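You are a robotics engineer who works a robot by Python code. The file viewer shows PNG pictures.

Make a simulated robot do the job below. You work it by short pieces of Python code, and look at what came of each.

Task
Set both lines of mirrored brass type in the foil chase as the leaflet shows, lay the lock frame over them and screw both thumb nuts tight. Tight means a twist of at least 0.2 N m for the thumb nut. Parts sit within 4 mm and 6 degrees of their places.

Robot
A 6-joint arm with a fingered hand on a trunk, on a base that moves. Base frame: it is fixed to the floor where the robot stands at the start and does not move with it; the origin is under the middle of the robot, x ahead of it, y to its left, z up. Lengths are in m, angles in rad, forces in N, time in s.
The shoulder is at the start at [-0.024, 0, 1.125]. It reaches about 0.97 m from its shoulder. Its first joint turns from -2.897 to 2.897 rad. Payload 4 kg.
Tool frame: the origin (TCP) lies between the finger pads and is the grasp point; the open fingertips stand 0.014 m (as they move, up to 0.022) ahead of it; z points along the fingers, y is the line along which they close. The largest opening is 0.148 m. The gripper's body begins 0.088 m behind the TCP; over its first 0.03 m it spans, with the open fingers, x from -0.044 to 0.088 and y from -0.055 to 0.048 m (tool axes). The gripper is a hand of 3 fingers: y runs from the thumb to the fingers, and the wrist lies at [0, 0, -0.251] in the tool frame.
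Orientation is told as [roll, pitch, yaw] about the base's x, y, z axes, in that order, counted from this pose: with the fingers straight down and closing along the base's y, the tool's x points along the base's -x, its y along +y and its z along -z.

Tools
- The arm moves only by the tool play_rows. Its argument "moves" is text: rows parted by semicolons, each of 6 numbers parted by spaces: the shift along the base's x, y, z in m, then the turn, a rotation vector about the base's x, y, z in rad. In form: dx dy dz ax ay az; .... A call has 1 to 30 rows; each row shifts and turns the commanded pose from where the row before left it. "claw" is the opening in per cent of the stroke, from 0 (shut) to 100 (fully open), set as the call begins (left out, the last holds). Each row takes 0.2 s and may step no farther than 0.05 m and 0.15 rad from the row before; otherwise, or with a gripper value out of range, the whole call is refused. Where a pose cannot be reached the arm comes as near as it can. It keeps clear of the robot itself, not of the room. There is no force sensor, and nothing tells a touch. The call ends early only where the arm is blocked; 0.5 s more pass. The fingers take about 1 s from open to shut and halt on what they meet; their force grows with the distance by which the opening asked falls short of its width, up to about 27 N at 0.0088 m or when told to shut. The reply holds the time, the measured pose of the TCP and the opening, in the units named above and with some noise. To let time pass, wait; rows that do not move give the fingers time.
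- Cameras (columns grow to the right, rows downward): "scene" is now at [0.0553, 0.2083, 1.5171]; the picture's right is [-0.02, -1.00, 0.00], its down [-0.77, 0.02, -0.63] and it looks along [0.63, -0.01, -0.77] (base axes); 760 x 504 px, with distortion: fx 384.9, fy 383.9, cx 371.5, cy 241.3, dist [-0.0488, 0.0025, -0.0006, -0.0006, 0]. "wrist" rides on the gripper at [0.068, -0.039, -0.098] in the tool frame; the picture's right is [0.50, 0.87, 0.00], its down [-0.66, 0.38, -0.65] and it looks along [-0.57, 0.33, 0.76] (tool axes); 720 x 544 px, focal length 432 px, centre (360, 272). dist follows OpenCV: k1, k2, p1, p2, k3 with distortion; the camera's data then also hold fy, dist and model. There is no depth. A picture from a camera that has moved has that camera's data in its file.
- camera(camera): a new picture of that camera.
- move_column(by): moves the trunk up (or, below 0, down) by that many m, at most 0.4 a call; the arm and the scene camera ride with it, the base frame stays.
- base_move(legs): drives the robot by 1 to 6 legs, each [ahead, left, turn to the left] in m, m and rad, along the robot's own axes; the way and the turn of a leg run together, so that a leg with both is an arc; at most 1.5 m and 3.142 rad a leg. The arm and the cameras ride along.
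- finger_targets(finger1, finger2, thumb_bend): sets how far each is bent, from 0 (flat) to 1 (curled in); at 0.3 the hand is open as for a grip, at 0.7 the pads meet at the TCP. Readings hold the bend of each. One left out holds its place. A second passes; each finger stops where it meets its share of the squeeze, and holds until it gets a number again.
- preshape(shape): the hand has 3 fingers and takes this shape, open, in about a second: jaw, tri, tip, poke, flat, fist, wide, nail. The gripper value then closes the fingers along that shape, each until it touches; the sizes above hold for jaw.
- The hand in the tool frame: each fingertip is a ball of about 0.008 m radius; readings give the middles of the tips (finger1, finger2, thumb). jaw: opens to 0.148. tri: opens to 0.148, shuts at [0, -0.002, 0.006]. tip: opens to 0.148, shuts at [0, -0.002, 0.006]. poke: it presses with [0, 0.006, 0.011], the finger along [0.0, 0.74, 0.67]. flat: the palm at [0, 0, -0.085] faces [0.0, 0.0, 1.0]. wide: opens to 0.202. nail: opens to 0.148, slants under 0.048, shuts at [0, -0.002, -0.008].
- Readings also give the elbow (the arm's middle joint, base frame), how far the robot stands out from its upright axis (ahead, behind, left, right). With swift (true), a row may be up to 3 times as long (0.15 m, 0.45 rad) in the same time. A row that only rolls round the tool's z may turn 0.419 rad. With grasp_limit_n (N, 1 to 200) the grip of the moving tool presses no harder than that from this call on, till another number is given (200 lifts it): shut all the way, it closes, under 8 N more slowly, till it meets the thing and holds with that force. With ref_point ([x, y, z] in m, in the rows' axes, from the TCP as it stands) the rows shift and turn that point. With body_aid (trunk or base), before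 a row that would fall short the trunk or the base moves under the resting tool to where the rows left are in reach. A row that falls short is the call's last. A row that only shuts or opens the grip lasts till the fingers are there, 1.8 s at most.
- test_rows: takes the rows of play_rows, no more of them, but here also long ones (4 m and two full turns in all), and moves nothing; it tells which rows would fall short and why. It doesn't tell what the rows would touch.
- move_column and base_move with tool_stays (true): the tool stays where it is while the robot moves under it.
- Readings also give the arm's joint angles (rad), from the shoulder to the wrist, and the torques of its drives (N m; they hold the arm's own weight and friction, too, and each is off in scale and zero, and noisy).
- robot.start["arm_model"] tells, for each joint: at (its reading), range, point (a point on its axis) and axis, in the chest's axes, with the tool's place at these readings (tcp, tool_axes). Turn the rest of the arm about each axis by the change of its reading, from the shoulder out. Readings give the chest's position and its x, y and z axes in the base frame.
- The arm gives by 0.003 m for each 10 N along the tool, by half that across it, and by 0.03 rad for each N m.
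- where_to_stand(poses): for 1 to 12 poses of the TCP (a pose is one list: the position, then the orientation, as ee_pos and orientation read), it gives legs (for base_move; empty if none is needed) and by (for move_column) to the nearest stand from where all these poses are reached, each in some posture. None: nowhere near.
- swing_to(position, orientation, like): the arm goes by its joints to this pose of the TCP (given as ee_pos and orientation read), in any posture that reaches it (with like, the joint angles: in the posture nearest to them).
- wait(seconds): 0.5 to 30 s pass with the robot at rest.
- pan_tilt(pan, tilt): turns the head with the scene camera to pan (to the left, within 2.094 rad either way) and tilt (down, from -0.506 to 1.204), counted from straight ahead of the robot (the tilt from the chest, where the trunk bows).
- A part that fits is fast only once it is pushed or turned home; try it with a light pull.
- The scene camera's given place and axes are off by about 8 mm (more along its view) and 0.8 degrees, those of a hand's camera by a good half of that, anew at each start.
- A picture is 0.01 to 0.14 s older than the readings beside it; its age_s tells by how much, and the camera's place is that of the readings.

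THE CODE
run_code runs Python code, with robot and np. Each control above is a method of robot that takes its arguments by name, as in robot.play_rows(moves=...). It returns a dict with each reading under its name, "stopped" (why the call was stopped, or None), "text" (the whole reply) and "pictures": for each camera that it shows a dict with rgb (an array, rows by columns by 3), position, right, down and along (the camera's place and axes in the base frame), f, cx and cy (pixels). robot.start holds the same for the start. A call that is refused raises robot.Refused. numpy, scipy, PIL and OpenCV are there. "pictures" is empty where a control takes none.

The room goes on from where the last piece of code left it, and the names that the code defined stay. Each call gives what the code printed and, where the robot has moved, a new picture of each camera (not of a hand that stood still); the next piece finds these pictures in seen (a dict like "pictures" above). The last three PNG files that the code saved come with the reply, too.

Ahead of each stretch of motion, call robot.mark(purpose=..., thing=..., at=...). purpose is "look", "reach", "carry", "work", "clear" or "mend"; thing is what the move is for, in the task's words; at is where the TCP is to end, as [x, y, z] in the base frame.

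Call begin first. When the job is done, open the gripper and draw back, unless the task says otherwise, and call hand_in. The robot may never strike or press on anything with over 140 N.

Request:
begin()

```text
The code runs in /workdir/runs/start0.
clock: 0.0
ee_pos: [0.3459, -0.0173, 1.1554]
orientation: [-0.001, -0.001, 0.001]
width: 0.1477
shape: jaw
bend: [0.3, 0.3, 0.3]
fingertips: [[0.0707, 0.0409, 0.0064], [-0.0717, 0.0408, 0.0059], [0.0003, -0.0821, 0.0056]]
joint angles: [0.052, -0.138, 0.0, 1.965, 0.007, 1.182, -1.625]
joint torques: [0.41, -9.32, 0.52, -8.06, -0.12, 0.17, 0.07]
elbow: [0.0113, 0.001, 1.5003]
trunk travel left (down, up): [-0.275, 0.042]
robot x, y, heading: [0.0017, -0.0007, -0.003]
stands out: [0.428, 0.278, 0.336, 0.26]
chest position: [-0.0543, -0.0013, 1.1291]
chest axes: [[0.9912, 0.0, -0.1322], [0.0, 1.0, 0.0], [0.1322, 0.0, 0.9912]]
head pan, tilt: [-0.021, 0.883]
at 0 s; pictures: scene, wrist
```

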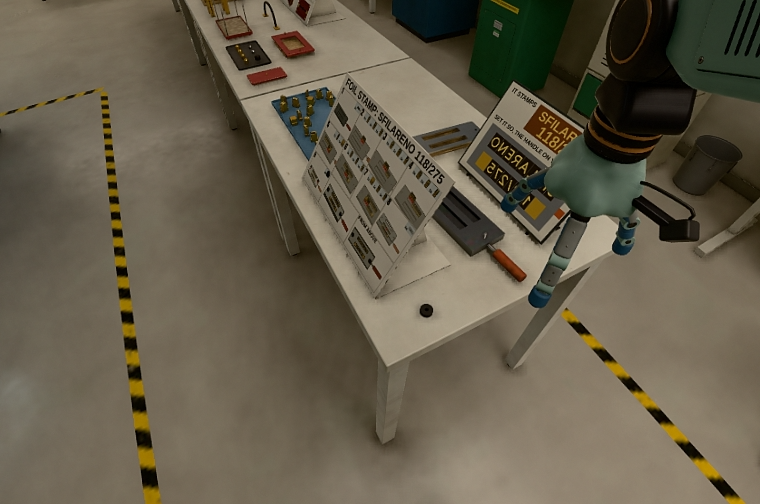

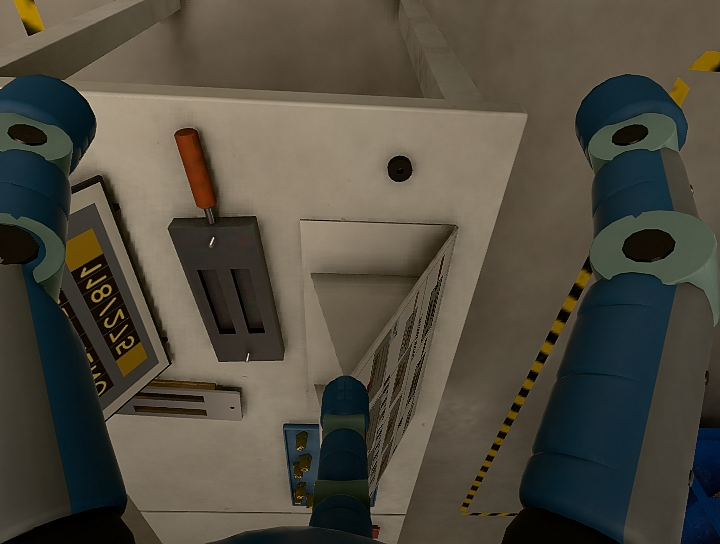

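```python
import numpy as np, cv2
from PIL import Image
s=robot.start
print(s.keys())
print(s['text'])
for k,v in s['pictures'].items():
    print(k,{a:(b if a!='rgb' else b.shape) for a,b in v.items()})
print(s['arm_model'])
im=s['pictures']['scene']['rgb']
Image.fromarray(im[40:340,250:620]).resize((1480,1200),Image.LANCZOS).save('a.png')
im=s['pictures']['wrist']['rgb']
Image.fromarray(im).resize((1440,1088),Image.LANCZOS).save('b.png')
```

```text
dict_keys(['stopped', 'text', 'clock', 'ee_pos', 'orientation', 'width', 'shape', 'bend', 'fingertips', 'joint angles', 'joint torques', 'elbow', 'trunk travel left (down, up)', 'robot x, y, heading', 'stands out', 'chest position', 'chest axes', 'head pan, tilt', 'pictures', 'arm_model'])
clock: 0.0
ee_pos: [0.3459, -0.0173, 1.1554]
orientation: [-0.001, -0.001, 0.001]
width: 0.1477
shape: jaw
bend: [0.3, 0.3, 0.3]
fingertips: [[0.0707, 0.0409, 0.0064], [-0.0717, 0.0408, 0.0059], [0.0003, -0.0821, 0.0056]]
joint angles: [0.052, -0.138, 0.0, 1.965, 0.007, 1.182, -1.625]
joint torques: [0.41, -9.32, 0.52, -8.06, -0.12, 0.17, 0.07]
elbow: [0.0113, 0.001, 1.5003]
trunk travel left (down, up): [-0.275, 0.042]
robot x, y, heading: [0.0017, -0.0007, -0.003]
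stands out: [0.428, 0.278, 0.336, 0.26]
chest position: [-0.0543, -0.0013, 1.1291]
chest axes: [[0.9912, 0.0, -0.1322], [0.0, 1.0, 0.0], [0.1322, 0.0, 0.9912]]
head pan, tilt: [-0.021, 0.883]
scene {'position': array([0.0553, 0.2083, 1.5171]), 'right': array([-0.0206, -0.9998,  0.    ]), 'down': array([-0.7729,  0.0159, -0.6344]), 'along': array([ 0.6342, -0.0131, -0.773 ]), 'f': 384.9, 'cx': 371.5, 'cy': 241.3, 'fy': 383.9, 'dist': array([-0.0488,  0.0025, -0.0006, -0.0006,  0.    ]), 'model': 'radial', 'age_s': 0.04, 'rgb': (504, 760, 3)}
wrist {'position': array([ 0.2781, -0.0553,  1.2516]), 'right': array([-0.4997,  0.8662,  0.0009]), 'down': array([0.6562, 0.3778, 0.6532]), 'along': array([ 0.5654,  0.327 , -0.7572]), 'f': 432.1, 'cx': 360.0, 'cy': 272.0, 'age_s': 0.05, 'rgb': (544, 720, 3)}
{'at': [0.05184, -0.13875, 0.0, 1.96524, 0.00733, 1.18246, -1.6249], 'range': [[-2.86234, 2.86234], [-1.46608, 2.05949], [0.0, 0.0], [0.03491, 2.56563], [-2.86234, 2.86234], [-2.00713, 2.00713], [-3.00197, 3.00197]], 'point': [[0.03, 0.0, -0.1675], [0.03, 0.0, 0.0], [0.0145, 0.0008, 0.1112], [0.0159, 0.0007, 0.3761], [0.1324, -0.0053, 0.3849], [0.3594, -0.0171, 0.3254], [0.3687, -0.0171, 0.256]], 'axis': [[0.0, 0.0, -1.0], [0.0518, 0.9987, 0.0], [0.0, 0.0, 0.0], [0.0518, 0.9987, 0.0], [0.9662, -0.0501, -0.253], [0.0536, 0.9985, 0.0071], [0.1324, -0.0001, -0.9912]], 'slides': [False, False, False, False, False, False, False], 'tcp': [0.3926, -0.0171, 0.0769], 'tool_axes': [[-0.9912, 0.0, -0.1324], [0.0, 1.0, -0.0001], [0.1324, -0.0001, -0.9912]]}
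at 0 s; pictures: a.png, b.png
```

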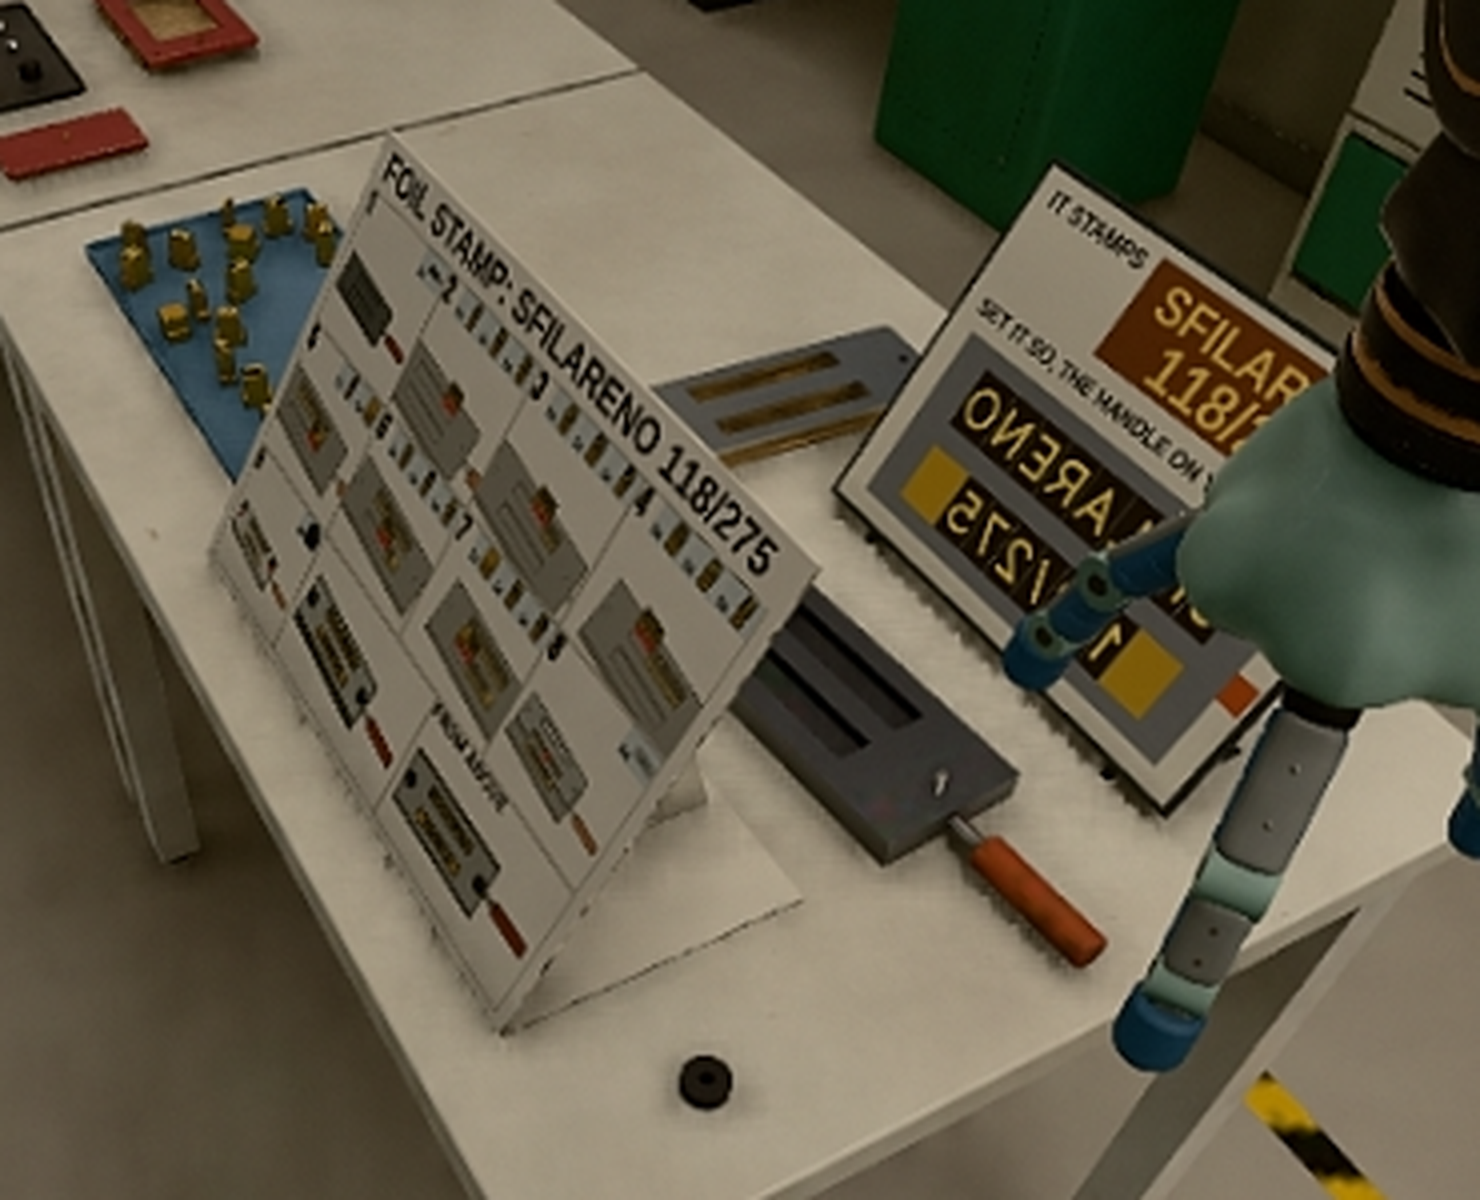

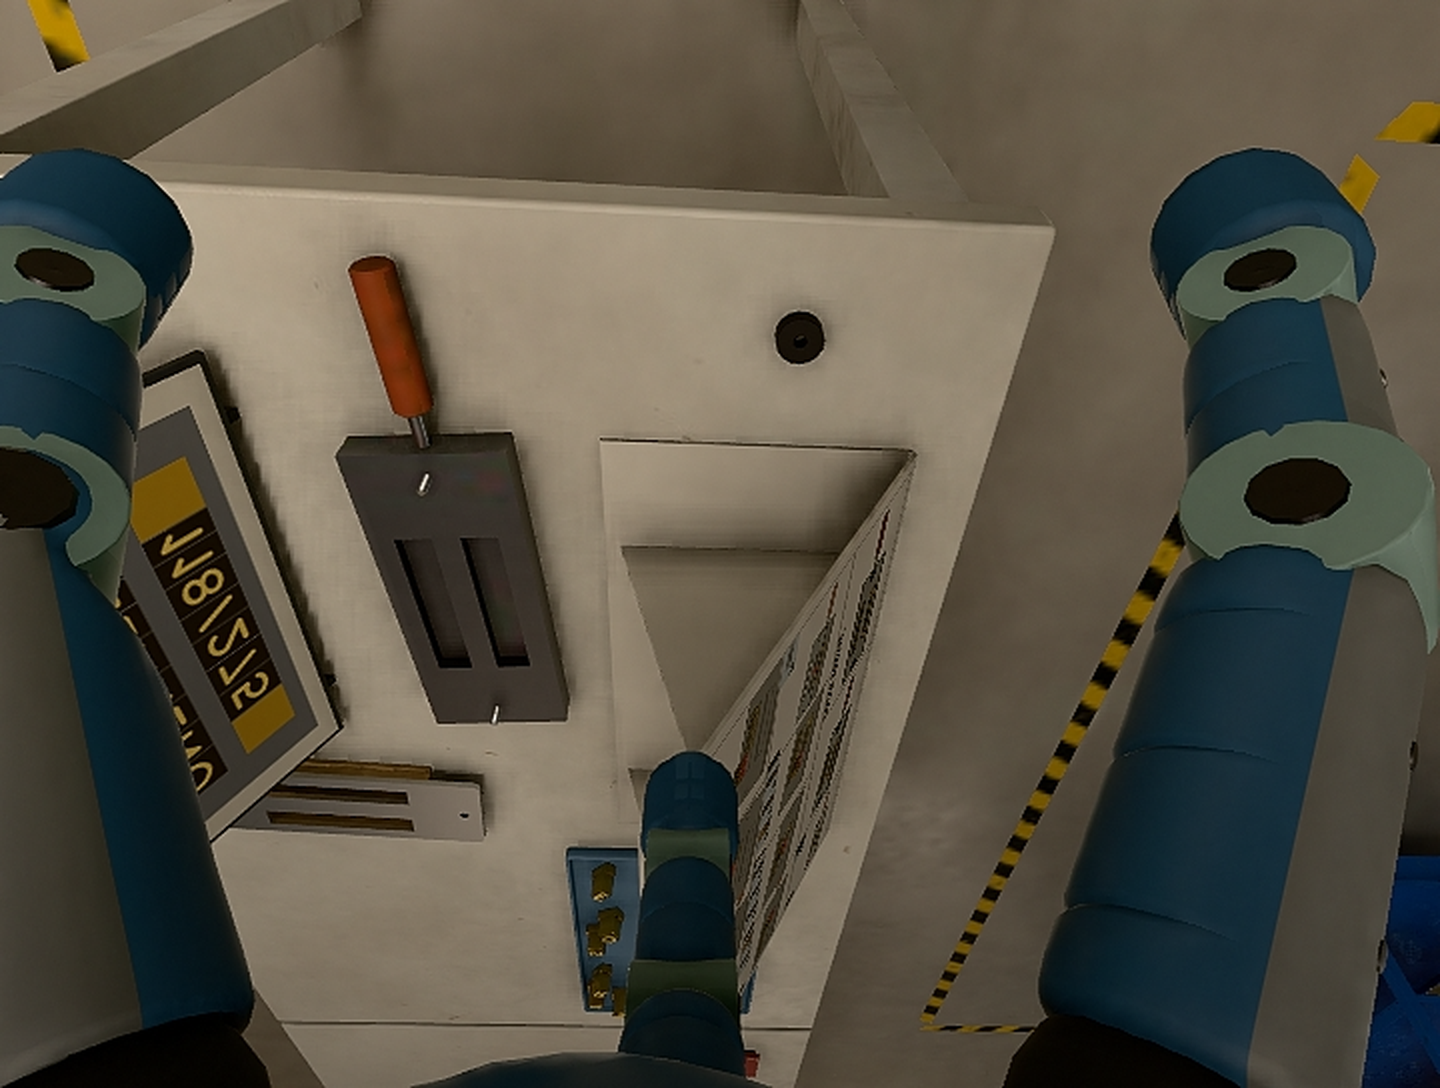

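```python
def ray(p,u,v):
    f=p['f']; fy=p.get('fy',f)
    if 'dist' in p:
        K=np.array([[f,0,p['cx']],[0,fy,p['cy']],[0,0,1.]])
        x,y=cv2.undistortPoints(np.array([[[u,v]]],float),K,np.array(p['dist'],float))[0,0]
    else:
        x,y=(u-p['cx'])/f,(v-p['cy'])/fy
    d=np.array(p['right'])*x+np.array(p['down'])*y+np.array(p['along'])
    return np.array(p['position'],float),d/np.linalg.norm(d)
def onz(p,u,v,z):
    o,d=ray(p,u,v); return o+d*(z-o[2])/d[2]
def proj(p,P):
    P=np.atleast_2d(P)-p['position']
    c=np.stack([P@p['right'],P@p['down'],P@p['along']],1)
    x=c[:,0]/c[:,2];y=c[:,1]/c[:,2]
    if 'dist' in p:
        k1,k2,p1,p2,k3=p['dist']; r2=x*x+y*y; g=1+k1*r2+k2*r2**2+k3*r2**3
        x,y=x*g+2*p1*x*y+p2*(r2+2*x*x), y*g+p1*(r2+2*y*y)+2*p2*x*y
    return np.stack([x*p['f']+p['cx'],y*p.get('fy',p['f'])+p['cy']],1)
def tri(obs):
    A=np.zeros((3,3));b=np.zeros(3);R=[]
    for p,u,v in obs:
        o,d=ray(p,u,v);M=np.eye(3)-np.outer(d,d);A+=M;b+=M@o;R.append((o,M))
    X=np.linalg.solve(A,b)
    return X,[round(float(np.linalg.norm(M@(X-o))),4) for o,M in R]
np.set_printoptions(precision=4,suppress=True)
S0=s['pictures']['scene'];W0=s['pictures']['wrist']
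def sa(u,v): return (S0,250+(u+.5)/4-.5,40+(v+.5)/4-.5)
def wb(u,v): return (W0,(u+.5)/2-.5,(v+.5)/2-.5)
print('nut',tri([sa(706,1078),wb(800,340)]))
print('corner',tri([(S0,387,365),wb(1055,230)]))
print('leaf base corner',tri([sa(803,902),wb(601,439)]))
print('leaf base corner2',tri([sa(502,1033),wb(915,453)]))
print('stud',tri([sa(943,771),wb(422,491)]))
print('chase corner',tri([sa(1019,771),wb(336,455)]))
print('chase corner',tri([sa(884,842),wb(516,450)]))
```

```text
nut (array([0.4433, 0.0903, 0.829 ]), [0.0035, 0.0035])
corner (array([0.334 , 0.1746, 0.8127]), [0.0032, 0.0032])
leaf base corner (array([0.5511, 0.0246, 0.8319]), [0.0042, 0.0042])
leaf base corner2 (array([0.4736, 0.1926, 0.8246]), [0.0025, 0.0025])
stud (array([ 0.6002, -0.0532,  0.8803]), [0.0018, 0.0018])
chase corner (array([ 0.6078, -0.1001,  0.8706]), [0.0019, 0.0019])
chase corner (array([ 0.5648, -0.0175,  0.8618]), [0.0009, 0.0009])
at 0 s; pictures: none, as the robot has not moved
```

```python
zt=0.82
for n,(u,v) in dict(c_near_left=(387,365),c_far_left=(241,100),c_far_right=(411,58),c_near_right=(625,249),tray1=(272,101),tray2=(326,87),tray3=(309,160),nut=(426,311),leafL=(302,181),leafR=(375,298),cardL=(459,165),cardR=(541,243),frame=(472,122),frame2=(418,140),tape1=(103,91),tape2=(150,490),tape3=(567,313),tape4=(735,500)).items():
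    print(n,onz(S0,u,v,0 if 'tape' in n else zt))
# top-down ortho
def ortho(p,z,x0,x1,y0,y1,res):
    xs=np.arange(x1,x0,-res);ys=np.arange(y1,y0,-res)
    X,Y=np.meshgrid(xs,ys,indexing='ij')
    P=np.stack([X.ravel(),Y.ravel(),np.full(X.size,z)],1)
    uv=proj(p,P).astype(np.float32)
    return cv2.remap(p['rgb'],uv[:,0].reshape(X.shape),uv[:,1].reshape(X.shape),cv2.INTER_CUBIC)
Image.fromarray(ortho(S0,zt,0.2,1.6,-0.6,0.8,0.0014)).save('a.png')
```

```text
c_near_left [0.328  0.1738 0.82  ]
c_far_left [1.2614 0.6286 0.82  ]
c_far_right [1.5567 0.022  0.82  ]
c_near_right [ 0.5911 -0.4006  0.82  ]
tray1 [1.2508 0.5209 0.82  ]
tray2 [1.3383 0.3427 0.82  ]
tray3 [0.9309 0.3681 0.82  ]
nut [0.4401 0.0889 0.82  ]
leafL [0.8419 0.3795 0.82  ]
leafR [0.4732 0.1923 0.82  ]
cardL [ 0.9006 -0.0555  0.82  ]
cardR [ 0.6137 -0.2031  0.82  ]
frame [ 1.1123 -0.1332  0.82  ]
frame2 [1.0191 0.0486 0.82  ]
tape1 [2.8747 2.2611 0.    ]
tape2 [0.214  0.9605 0.    ]
tape3 [ 0.865  -0.6849  0.    ]
tape4 [ 0.1178 -1.0458  0.    ]
at 0 s; pictures: a.png
```

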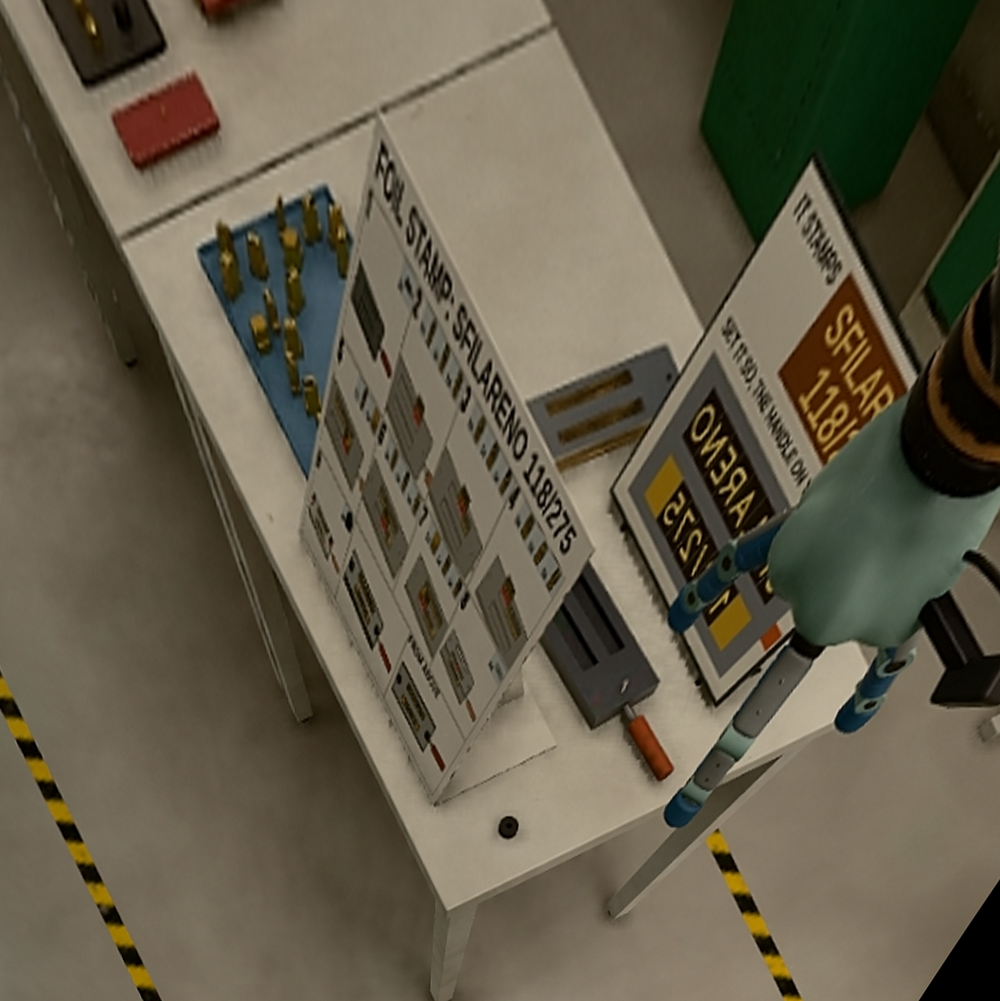

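```python
O=np.array([0.330,0.175,0]); th=0.453
EU=np.array([np.cos(th),np.sin(th),0]); EV=np.array([np.sin(th),-np.cos(th),0]); EZ=np.array([0,0,1.])
def T(P): P=np.array(P)-O; return np.array([P@EU,P@EV,P[2]])
def B(u,v,z): return O+u*EU+v*EV+z*EZ
def onU(p,u,v,U):
    o,d=ray(p,u,v); return o+d*(U-(o-O)@EU)/(d@EU)
print('leafR',T(onz(S0,375,298,zt)),'leafL',T(onz(S0,302,181,zt)))
print('leaf top',T(onU(S0,454,182,0.136)),T(onU(S0,348,72,0.55)))
print('card',T(onz(S0,541,243,zt)),T(onz(S0,459,165,zt)),T(onU(S0,514,81,0.41)))
print('bin',T(onz(W0,700,430,0)),T(onz(W0,695,540,0)),T(onz(W0,700,430,0.3)))
for uv in [(272,101),(326,87),(309,160),(472,122),(418,140)]: print(T(onz(S0,*uv,zt)))
print('stud',T([0.6002,-0.0532,0.88]),'chase',T(onz(W0,248,358,0.87)))
hd=th-np.pi/2
poses=[list(B(0.25,0.33,0.88))+[0,0,hd],list(B(0.98,0.1,0.85))+[0,0,hd],list(B(0.98,0.25,0.85))+[0,0,hd],list(B(0.7,0.1,0.85))+[0,0,hd]]
print(robot.where_to_stand(poses=poses)['text'])
print(robot.where_to_stand(poses=poses[:1])['text'])
```

```text
leafR [0.1364 0.0471 0.82  ] leafL [0.5498 0.0402 0.82  ]
leaf top [0.136  0.1941 1.0833] [0.55   0.1907 1.0898]
card [0.0896 0.4641 0.82  ] [0.4121 0.457  0.82  ] [0.41   0.5758 1.044 ]
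bin [ 1.962  -1.8725  0.    ] [ 3.6481 -2.8523  0.    ] [ 1.4564 -1.3795  0.3   ]
[0.9793 0.092  0.82  ]
[0.98   0.2905 0.82  ]
[0.6248 0.0894 0.82  ]
[0.5685 0.6195 0.82  ]
[0.5643 0.4153 0.82  ]
stud [0.1431 0.3234 0.88  ] chase [0.3513 0.3069 0.87  ]
legs: [[0.825, 0.45, 0.0]]
by: -0.2
legs: [[0.15, -0.075, 0.0]]
by: 0.0
at 0 s; pictures: scene, wrist
```

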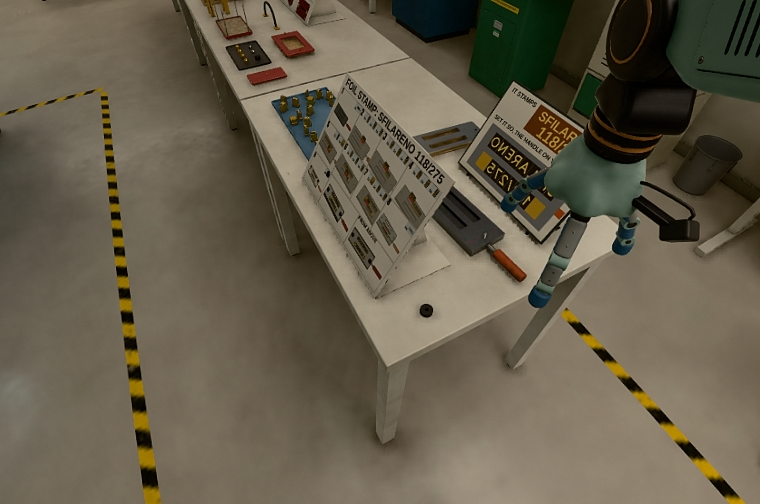

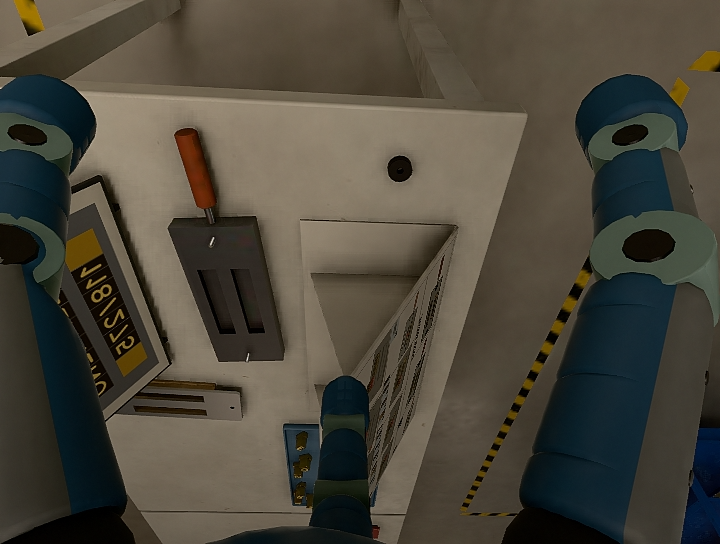

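```python
def leg(p0,p1):
    dth=p1[2]-p0[2]; c,s_=np.cos(p0[2]),np.sin(p0[2])
    d=np.array([[c,s_],[-s_,c]])@(np.array(p1[:2])-np.array(p0[:2]))
    if abs(dth)<1e-6: return [float(d[0]),float(d[1]),0.]
    V=np.array([[np.sin(dth),-(1-np.cos(dth))],[1-np.cos(dth),np.sin(dth)]])/dth
    w=np.linalg.solve(V,d); return [float(w[0]),float(w[1]),float(dth)]
def path(p0,l):
    out=[]
    for t in np.linspace(1e-3,1,12):
        a=l[2]*t; V=np.array([[np.sin(a),-(1-np.cos(a))],[1-np.cos(a),np.sin(a)]])/a if abs(a)>1e-9 else np.eye(2)
        d=V@np.array(l[:2])*t; c,s_=np.cos(p0[2]),np.sin(p0[2])
        out.append(np.array(p0[:2])+np.array([[c,-s_],[s_,c]])@d)
    return np.array(out)
p0=[0.0017,-0.0007,-0.003]; p1=[-0.02,0.42,-0.62]; e=B(0.25,-0.42,0); p2=[e[0],e[1],hd]
L=[leg(p0,p1),leg(p1,p2)]
pp=np.vstack([path(p0,L[0]),path(p1,L[1])])
print(L, np.linalg.norm(pp-O[:2],axis=1))
robot.mark(purpose="look",thing="leaflet",at=[float(x) for x in B(0.235,-0.075,1.155)])
r=robot.base_move(legs=L); print(r['text'])
```

```text
[[-0.1519941705177384, 0.4001195919685426, -0.617], [0.06829993146375797, 0.4595652347753721, -0.4977963267948965]] [0.3723 0.3682 0.3659 0.3656 0.3673 0.3709 0.3763 0.3835 0.3923 0.4026
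 0.4143 0.4272 0.4272 0.4217 0.4185 0.4177 0.4192 0.423  0.4291 0.4373
 0.4476 0.4597 0.4735 0.4888]
clock: 8.4
ee_pos: [0.5032, 0.345, 1.1549]
orientation: [0.0, 0.0, -1.124]
width: 0.1477
shape: jaw
bend: [0.3, 0.3, 0.3]
fingertips: [[0.0707, 0.0409, 0.0064], [-0.0717, 0.0408, 0.0059], [0.0003, -0.0821, 0.0056]]
joint angles: [0.052, -0.14, 0.0, 1.965, 0.007, 1.182, -1.625]
joint torques: [1.08, -9.29, 0.63, -8.48, -0.16, 0.13, 0.09]
elbow: [0.3753, 0.6544, 1.4961]
trunk travel left (down, up): [-0.275, 0.042]
robot x, y, heading: [0.3699, 0.6666, -1.116]
stands out: [0.428, 0.278, 0.336, 0.26]
chest position: [0.3477, 0.7132, 1.1303]
chest axes: [[0.4289, -0.8936, -0.1323], [0.9016, 0.4327, 0.0002], [0.0571, -0.1194, 0.9912]]
head pan, tilt: [-0.021, 0.883]
at 8 s; pictures: scene, wrist
```

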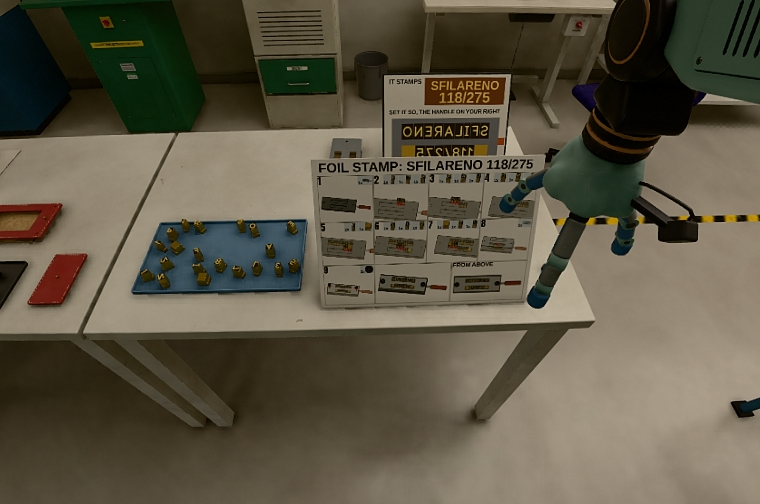

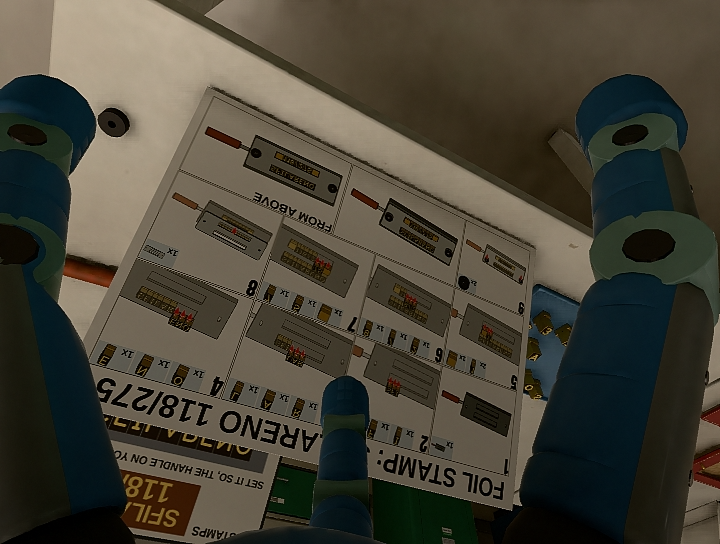

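```python
S1=seen['scene'];W1=seen['wrist']
def stack(cam,n=6):
    ps=[robot.camera(camera=cam)['pictures'][cam] for i in range(n)]
    p=dict(ps[-1]); p['rgb']=np.mean([q['rgb'].astype(np.float32) for q in ps],0).round().astype(np.uint8)
    for k in ['position','right','down','along']: p[k]=np.mean([q[k] for q in ps],0)
    return p
S1=stack('scene');W1=stack('wrist')
def bright(im,g=0.7): return (255*(im/255.)**g).astype(np.uint8)
src=np.float32([[521,512],[75,385],[209,88],[535,245]])
dst=np.float32([[0,0],[1680,0],[1680,1200],[0,1200]])
H=cv2.getPerspectiveTransform(src,dst)
Image.fromarray(bright(cv2.warpPerspective(W1['rgb'],H,(1680,1200),flags=cv2.INTER_LANCZOS4))).save('a.png')
Image.fromarray(bright(S1['rgb'][60:320,300:560])).resize((1300,1300),Image.LANCZOS).save('b.png')
Image.fromarray(bright(S1['rgb'][200:310,120:320])).resize((1600,880),Image.LANCZOS).save('c.png')
```

```text
at 8 s; pictures: a.png, b.png, c.png
```

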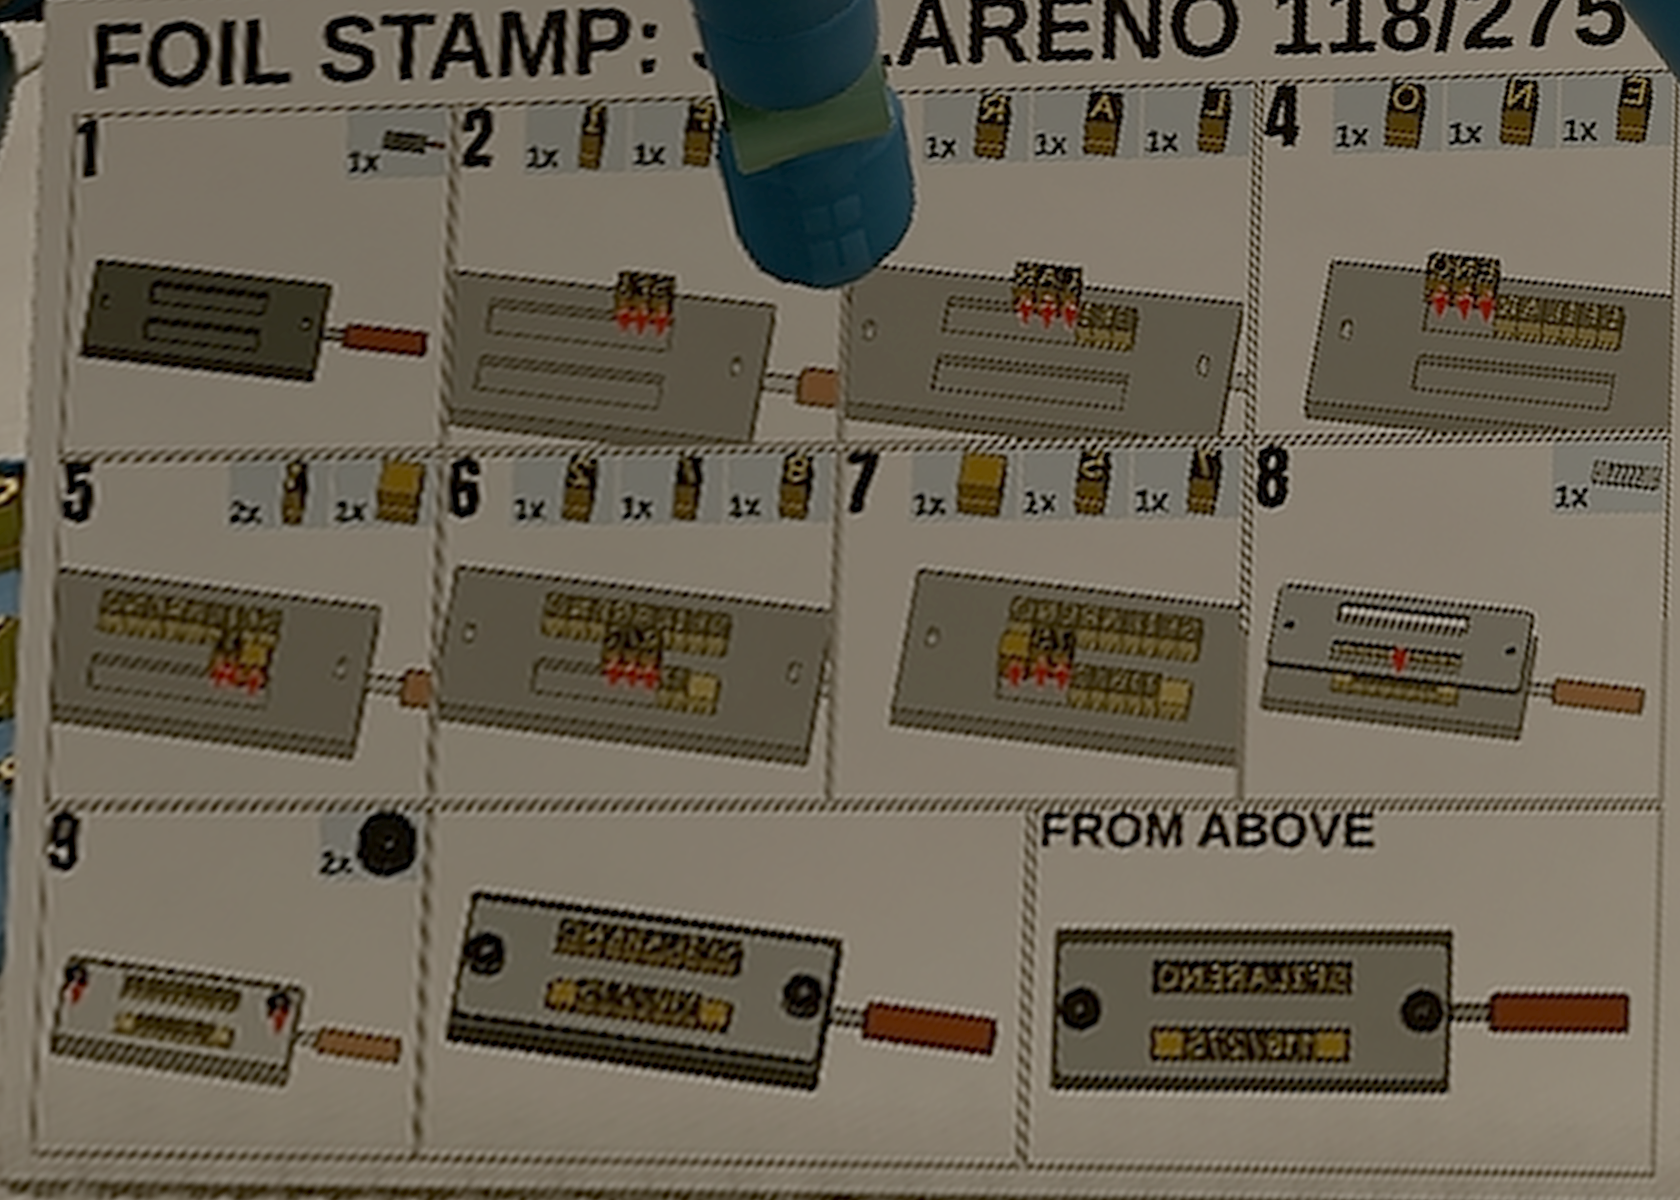

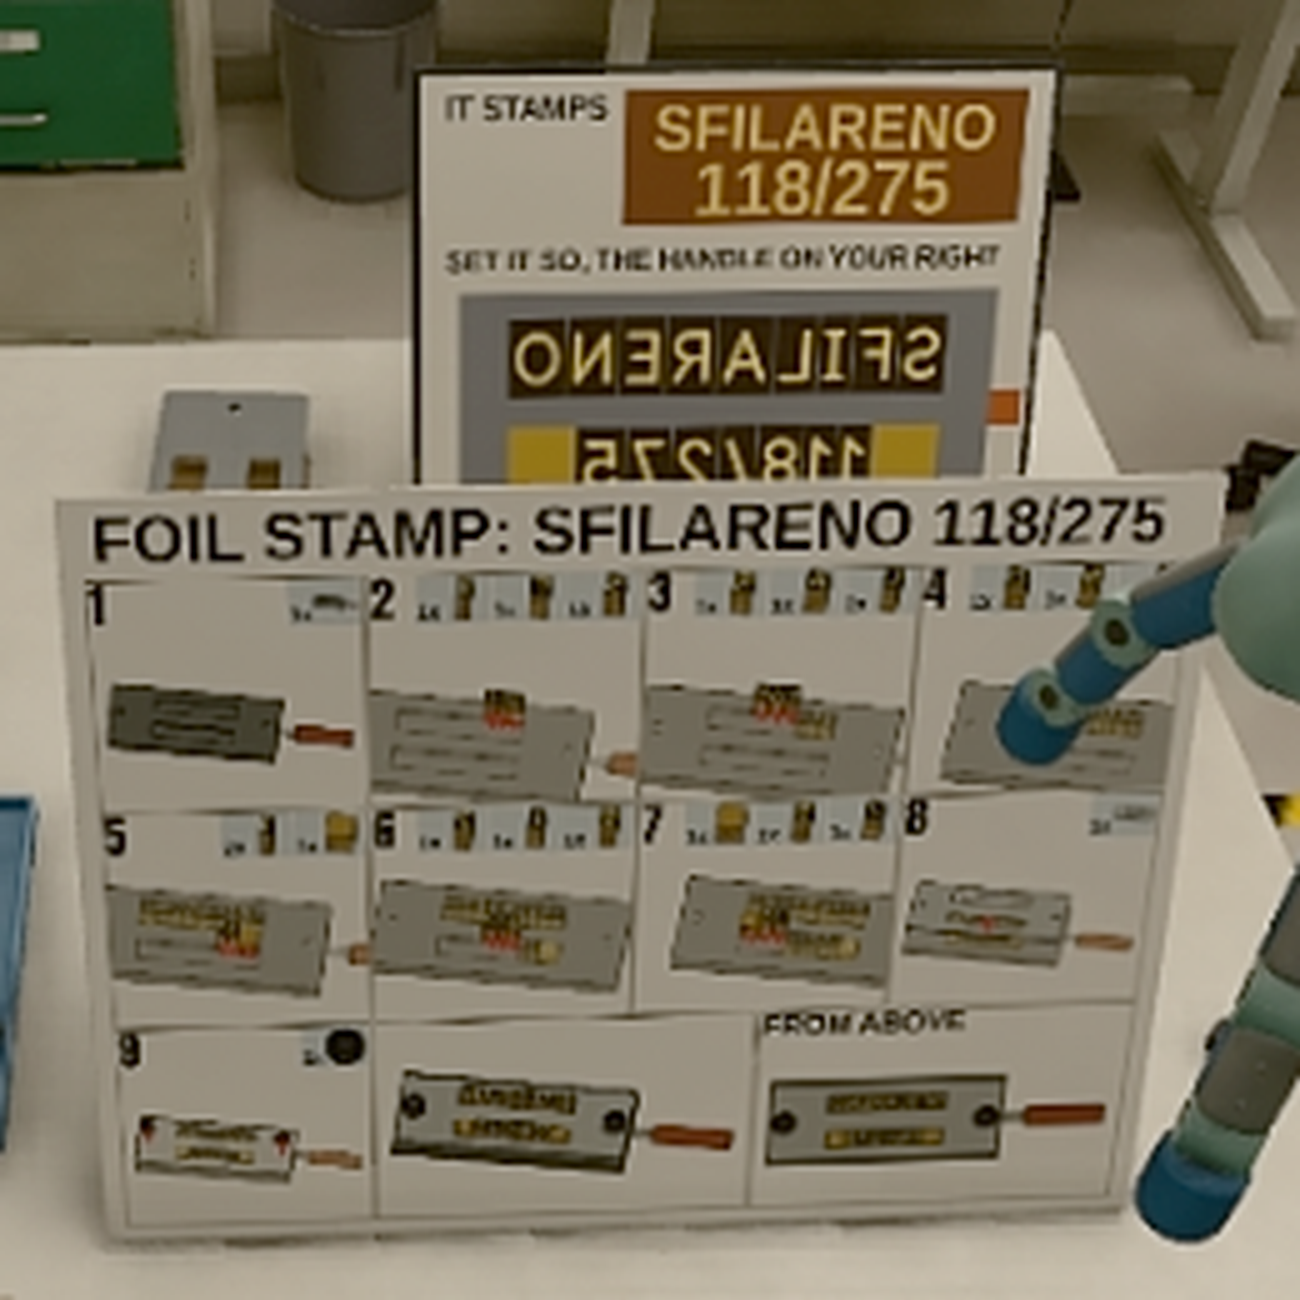

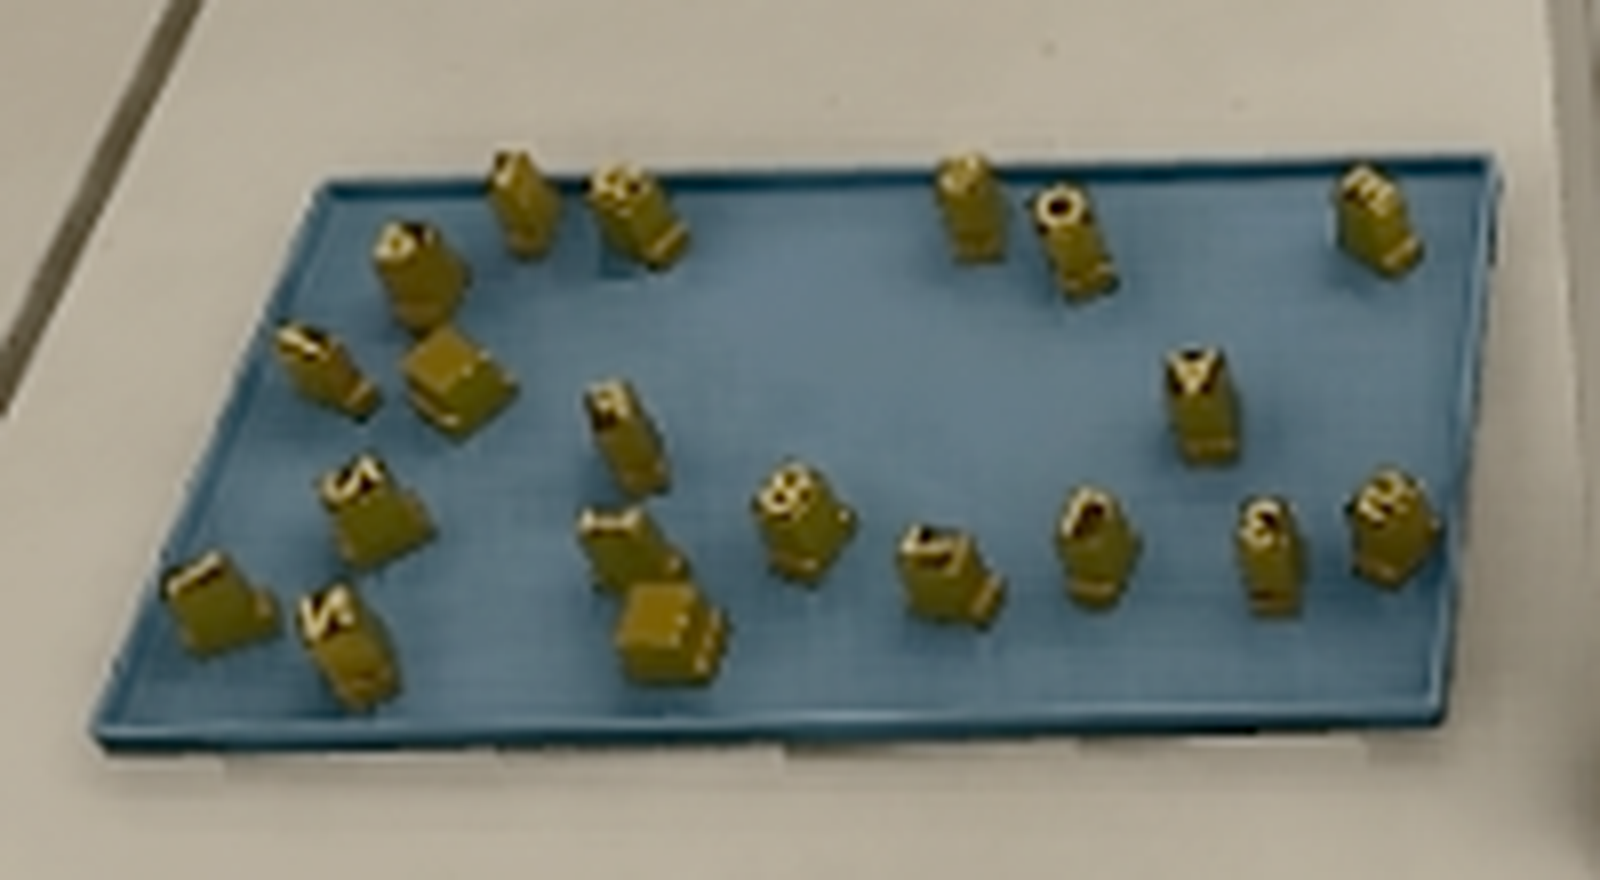

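```python
print(onz(S0,426,503,0),onz(S0,426,503,0.3))
robot.mark(purpose="look",thing="table edge and type tray",at=[0.503,0.345,1.155])
r=robot.pan_tilt(pan=0.0,tilt=1.2); print(r['text'])
```

```text
[0.168  0.0244 0.    ] [0.1457 0.0607 0.3   ]
clock: 9.6
ee_pos: [0.5036, 0.3453, 1.155]
orientation: [0.0, 0.0, -1.124]
width: 0.1477
shape: jaw
bend: [0.3, 0.3, 0.3]
fingertips: [[0.0707, 0.0409, 0.0064], [-0.0717, 0.0408, 0.0059], [0.0003, -0.0821, 0.0056]]
joint angles: [0.052, -0.138, 0.0, 1.965, 0.007, 1.182, -1.625]
joint torques: [0.58, -9.17, 0.17, -7.94, -0.19, 0.11, 0.12]
elbow: [0.3799, 0.6569, 1.5008]
trunk travel left (down, up): [-0.275, 0.042]
robot x, y, heading: [0.3701, 0.6667, -1.116]
stands out: [0.428, 0.278, 0.335, 0.26]
chest position: [0.348, 0.7135, 1.1303]
chest axes: [[0.4288, -0.8937, -0.1322], [0.9016, 0.4326, 0.0], [0.0572, -0.1192, 0.9912]]
head pan, tilt: [0.0, 1.197]
at 10 s; pictures: scene, wrist
```

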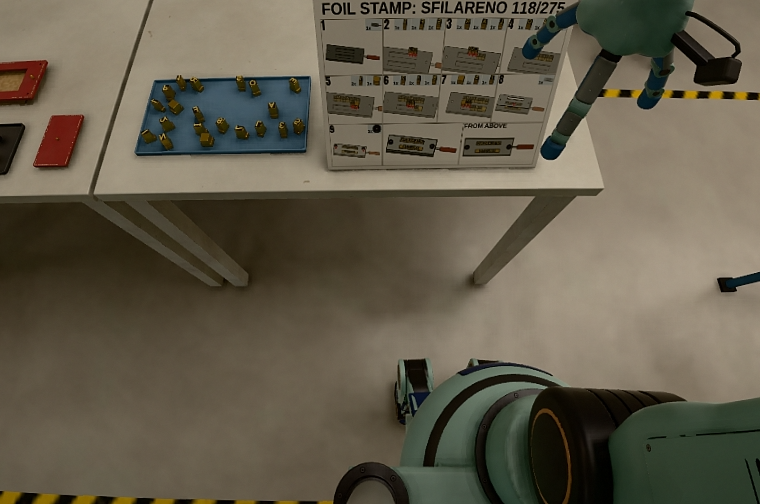

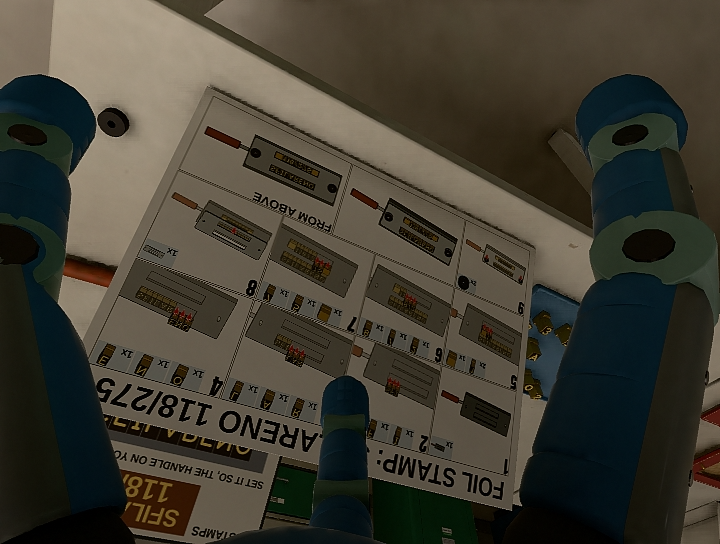

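```python
S2=stack('scene')
print({k:S2[k] for k in ['position','right','down','along']})
print('robot T',T([0.3701,0.6667,0]))
for z in [0,0.1,0.3,0.5,0.7,0.8,0.9,1.0]:
    print(z,T(onz(S2,505,362,z)),T(onz(S2,415,359,z)))
print('edge',T(onz(S2,603,188,zt)),T(onz(S2,95,193,zt)),T(onz(S1,595,320,zt)),T(onz(S1,83,333,zt)))
# triangulation between the two stands
print('corner',*[T(x) if i==0 else x for i,x in enumerate(tri([(S0,387,365),(S1,595,320),(S2,603,188),wb(1055,230)]))])
print('leaf top L',*[T(x) if i==0 else x for i,x in enumerate(tri([(S0,347.5,72.5),(S1,311,159.5)]))])
print('leaf top R',*[T(x) if i==0 else x for i,x in enumerate(tri([(S0,454,183),(S1,545,155)]))])
print('leaf bot R',*[T(x) if i==0 else x for i,x in enumerate(tri([(S0,375,298),(W1,208,87),wb(915,453)]))])
print('nut',*[T(x) if i==0 else x for i,x in enumerate(tri([(W1,112,124),wb(800,340),sa(706,1078)]))])
print('card top L',*[T(x) if i==0 else x for i,x in enumerate(tri([(S0,514,80),(S1,383,73.5)]))])
Image.fromarray(bright(S2['rgb'][300:504,300:760])).resize((1380,612),Image.LANCZOS).save('a.png')
Image.fromarray(bright(S2['rgb'][60:170,120:320])).resize((1600,880),Image.LANCZOS).save('c.png')
```

```text
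{'position': array([0.5734, 0.7264, 1.4945]), 'right': array([-0.9013, -0.4333,  0.    ]), 'down': array([-0.4036,  0.8394, -0.3641]), 'along': array([ 0.1577, -0.3281, -0.9314])}
robot T [ 0.2513 -0.4246  0.    ]
0 [-0.0414 -0.2952  0.    ] [ 0.2967 -0.2801  0.    ]
0.1 [-0.0078 -0.3015  0.1   ] [ 0.3076 -0.2874  0.1   ]
0.3 [ 0.0593 -0.3141  0.3   ] [ 0.3295 -0.302   0.3   ]
0.5 [ 0.1264 -0.3267  0.5   ] [ 0.3514 -0.3166  0.5   ]
0.7 [ 0.1936 -0.3393  0.7   ] [ 0.3733 -0.3312  0.7   ]
0.8 [ 0.2271 -0.3455  0.8   ] [ 0.3842 -0.3385  0.8   ]
0.9 [ 0.2607 -0.3518  0.9   ] [ 0.3952 -0.3458  0.9   ]
1.0 [ 0.2942 -0.3581  1.    ] [ 0.4061 -0.3531  1.    ]
edge [-0.0121 -0.0116  0.82  ] [ 1.0202 -0.0175  0.82  ] [-0.0074 -0.0145  0.82  ] [ 1.0286 -0.0182  0.82  ]
corner [-0.0046 -0.0054  0.8202] [0.0058, 0.0094, 0.0097, 0.0135]
leaf top L [0.5525 0.188  1.0835] [0.0047, 0.0047]
leaf top R [0.1291 0.1865 1.0859] [0.0033, 0.0033]
leaf bot R [0.1353 0.0455 0.825 ] [0.0014, 0.0034, 0.0042]
nut [0.0631 0.1245 0.8306] [0.0026, 0.0047, 0.0025]
card top L [0.4049 0.5681 1.0475] [0.0032, 0.0032]
at 10 s; pictures: a.png, c.png
```

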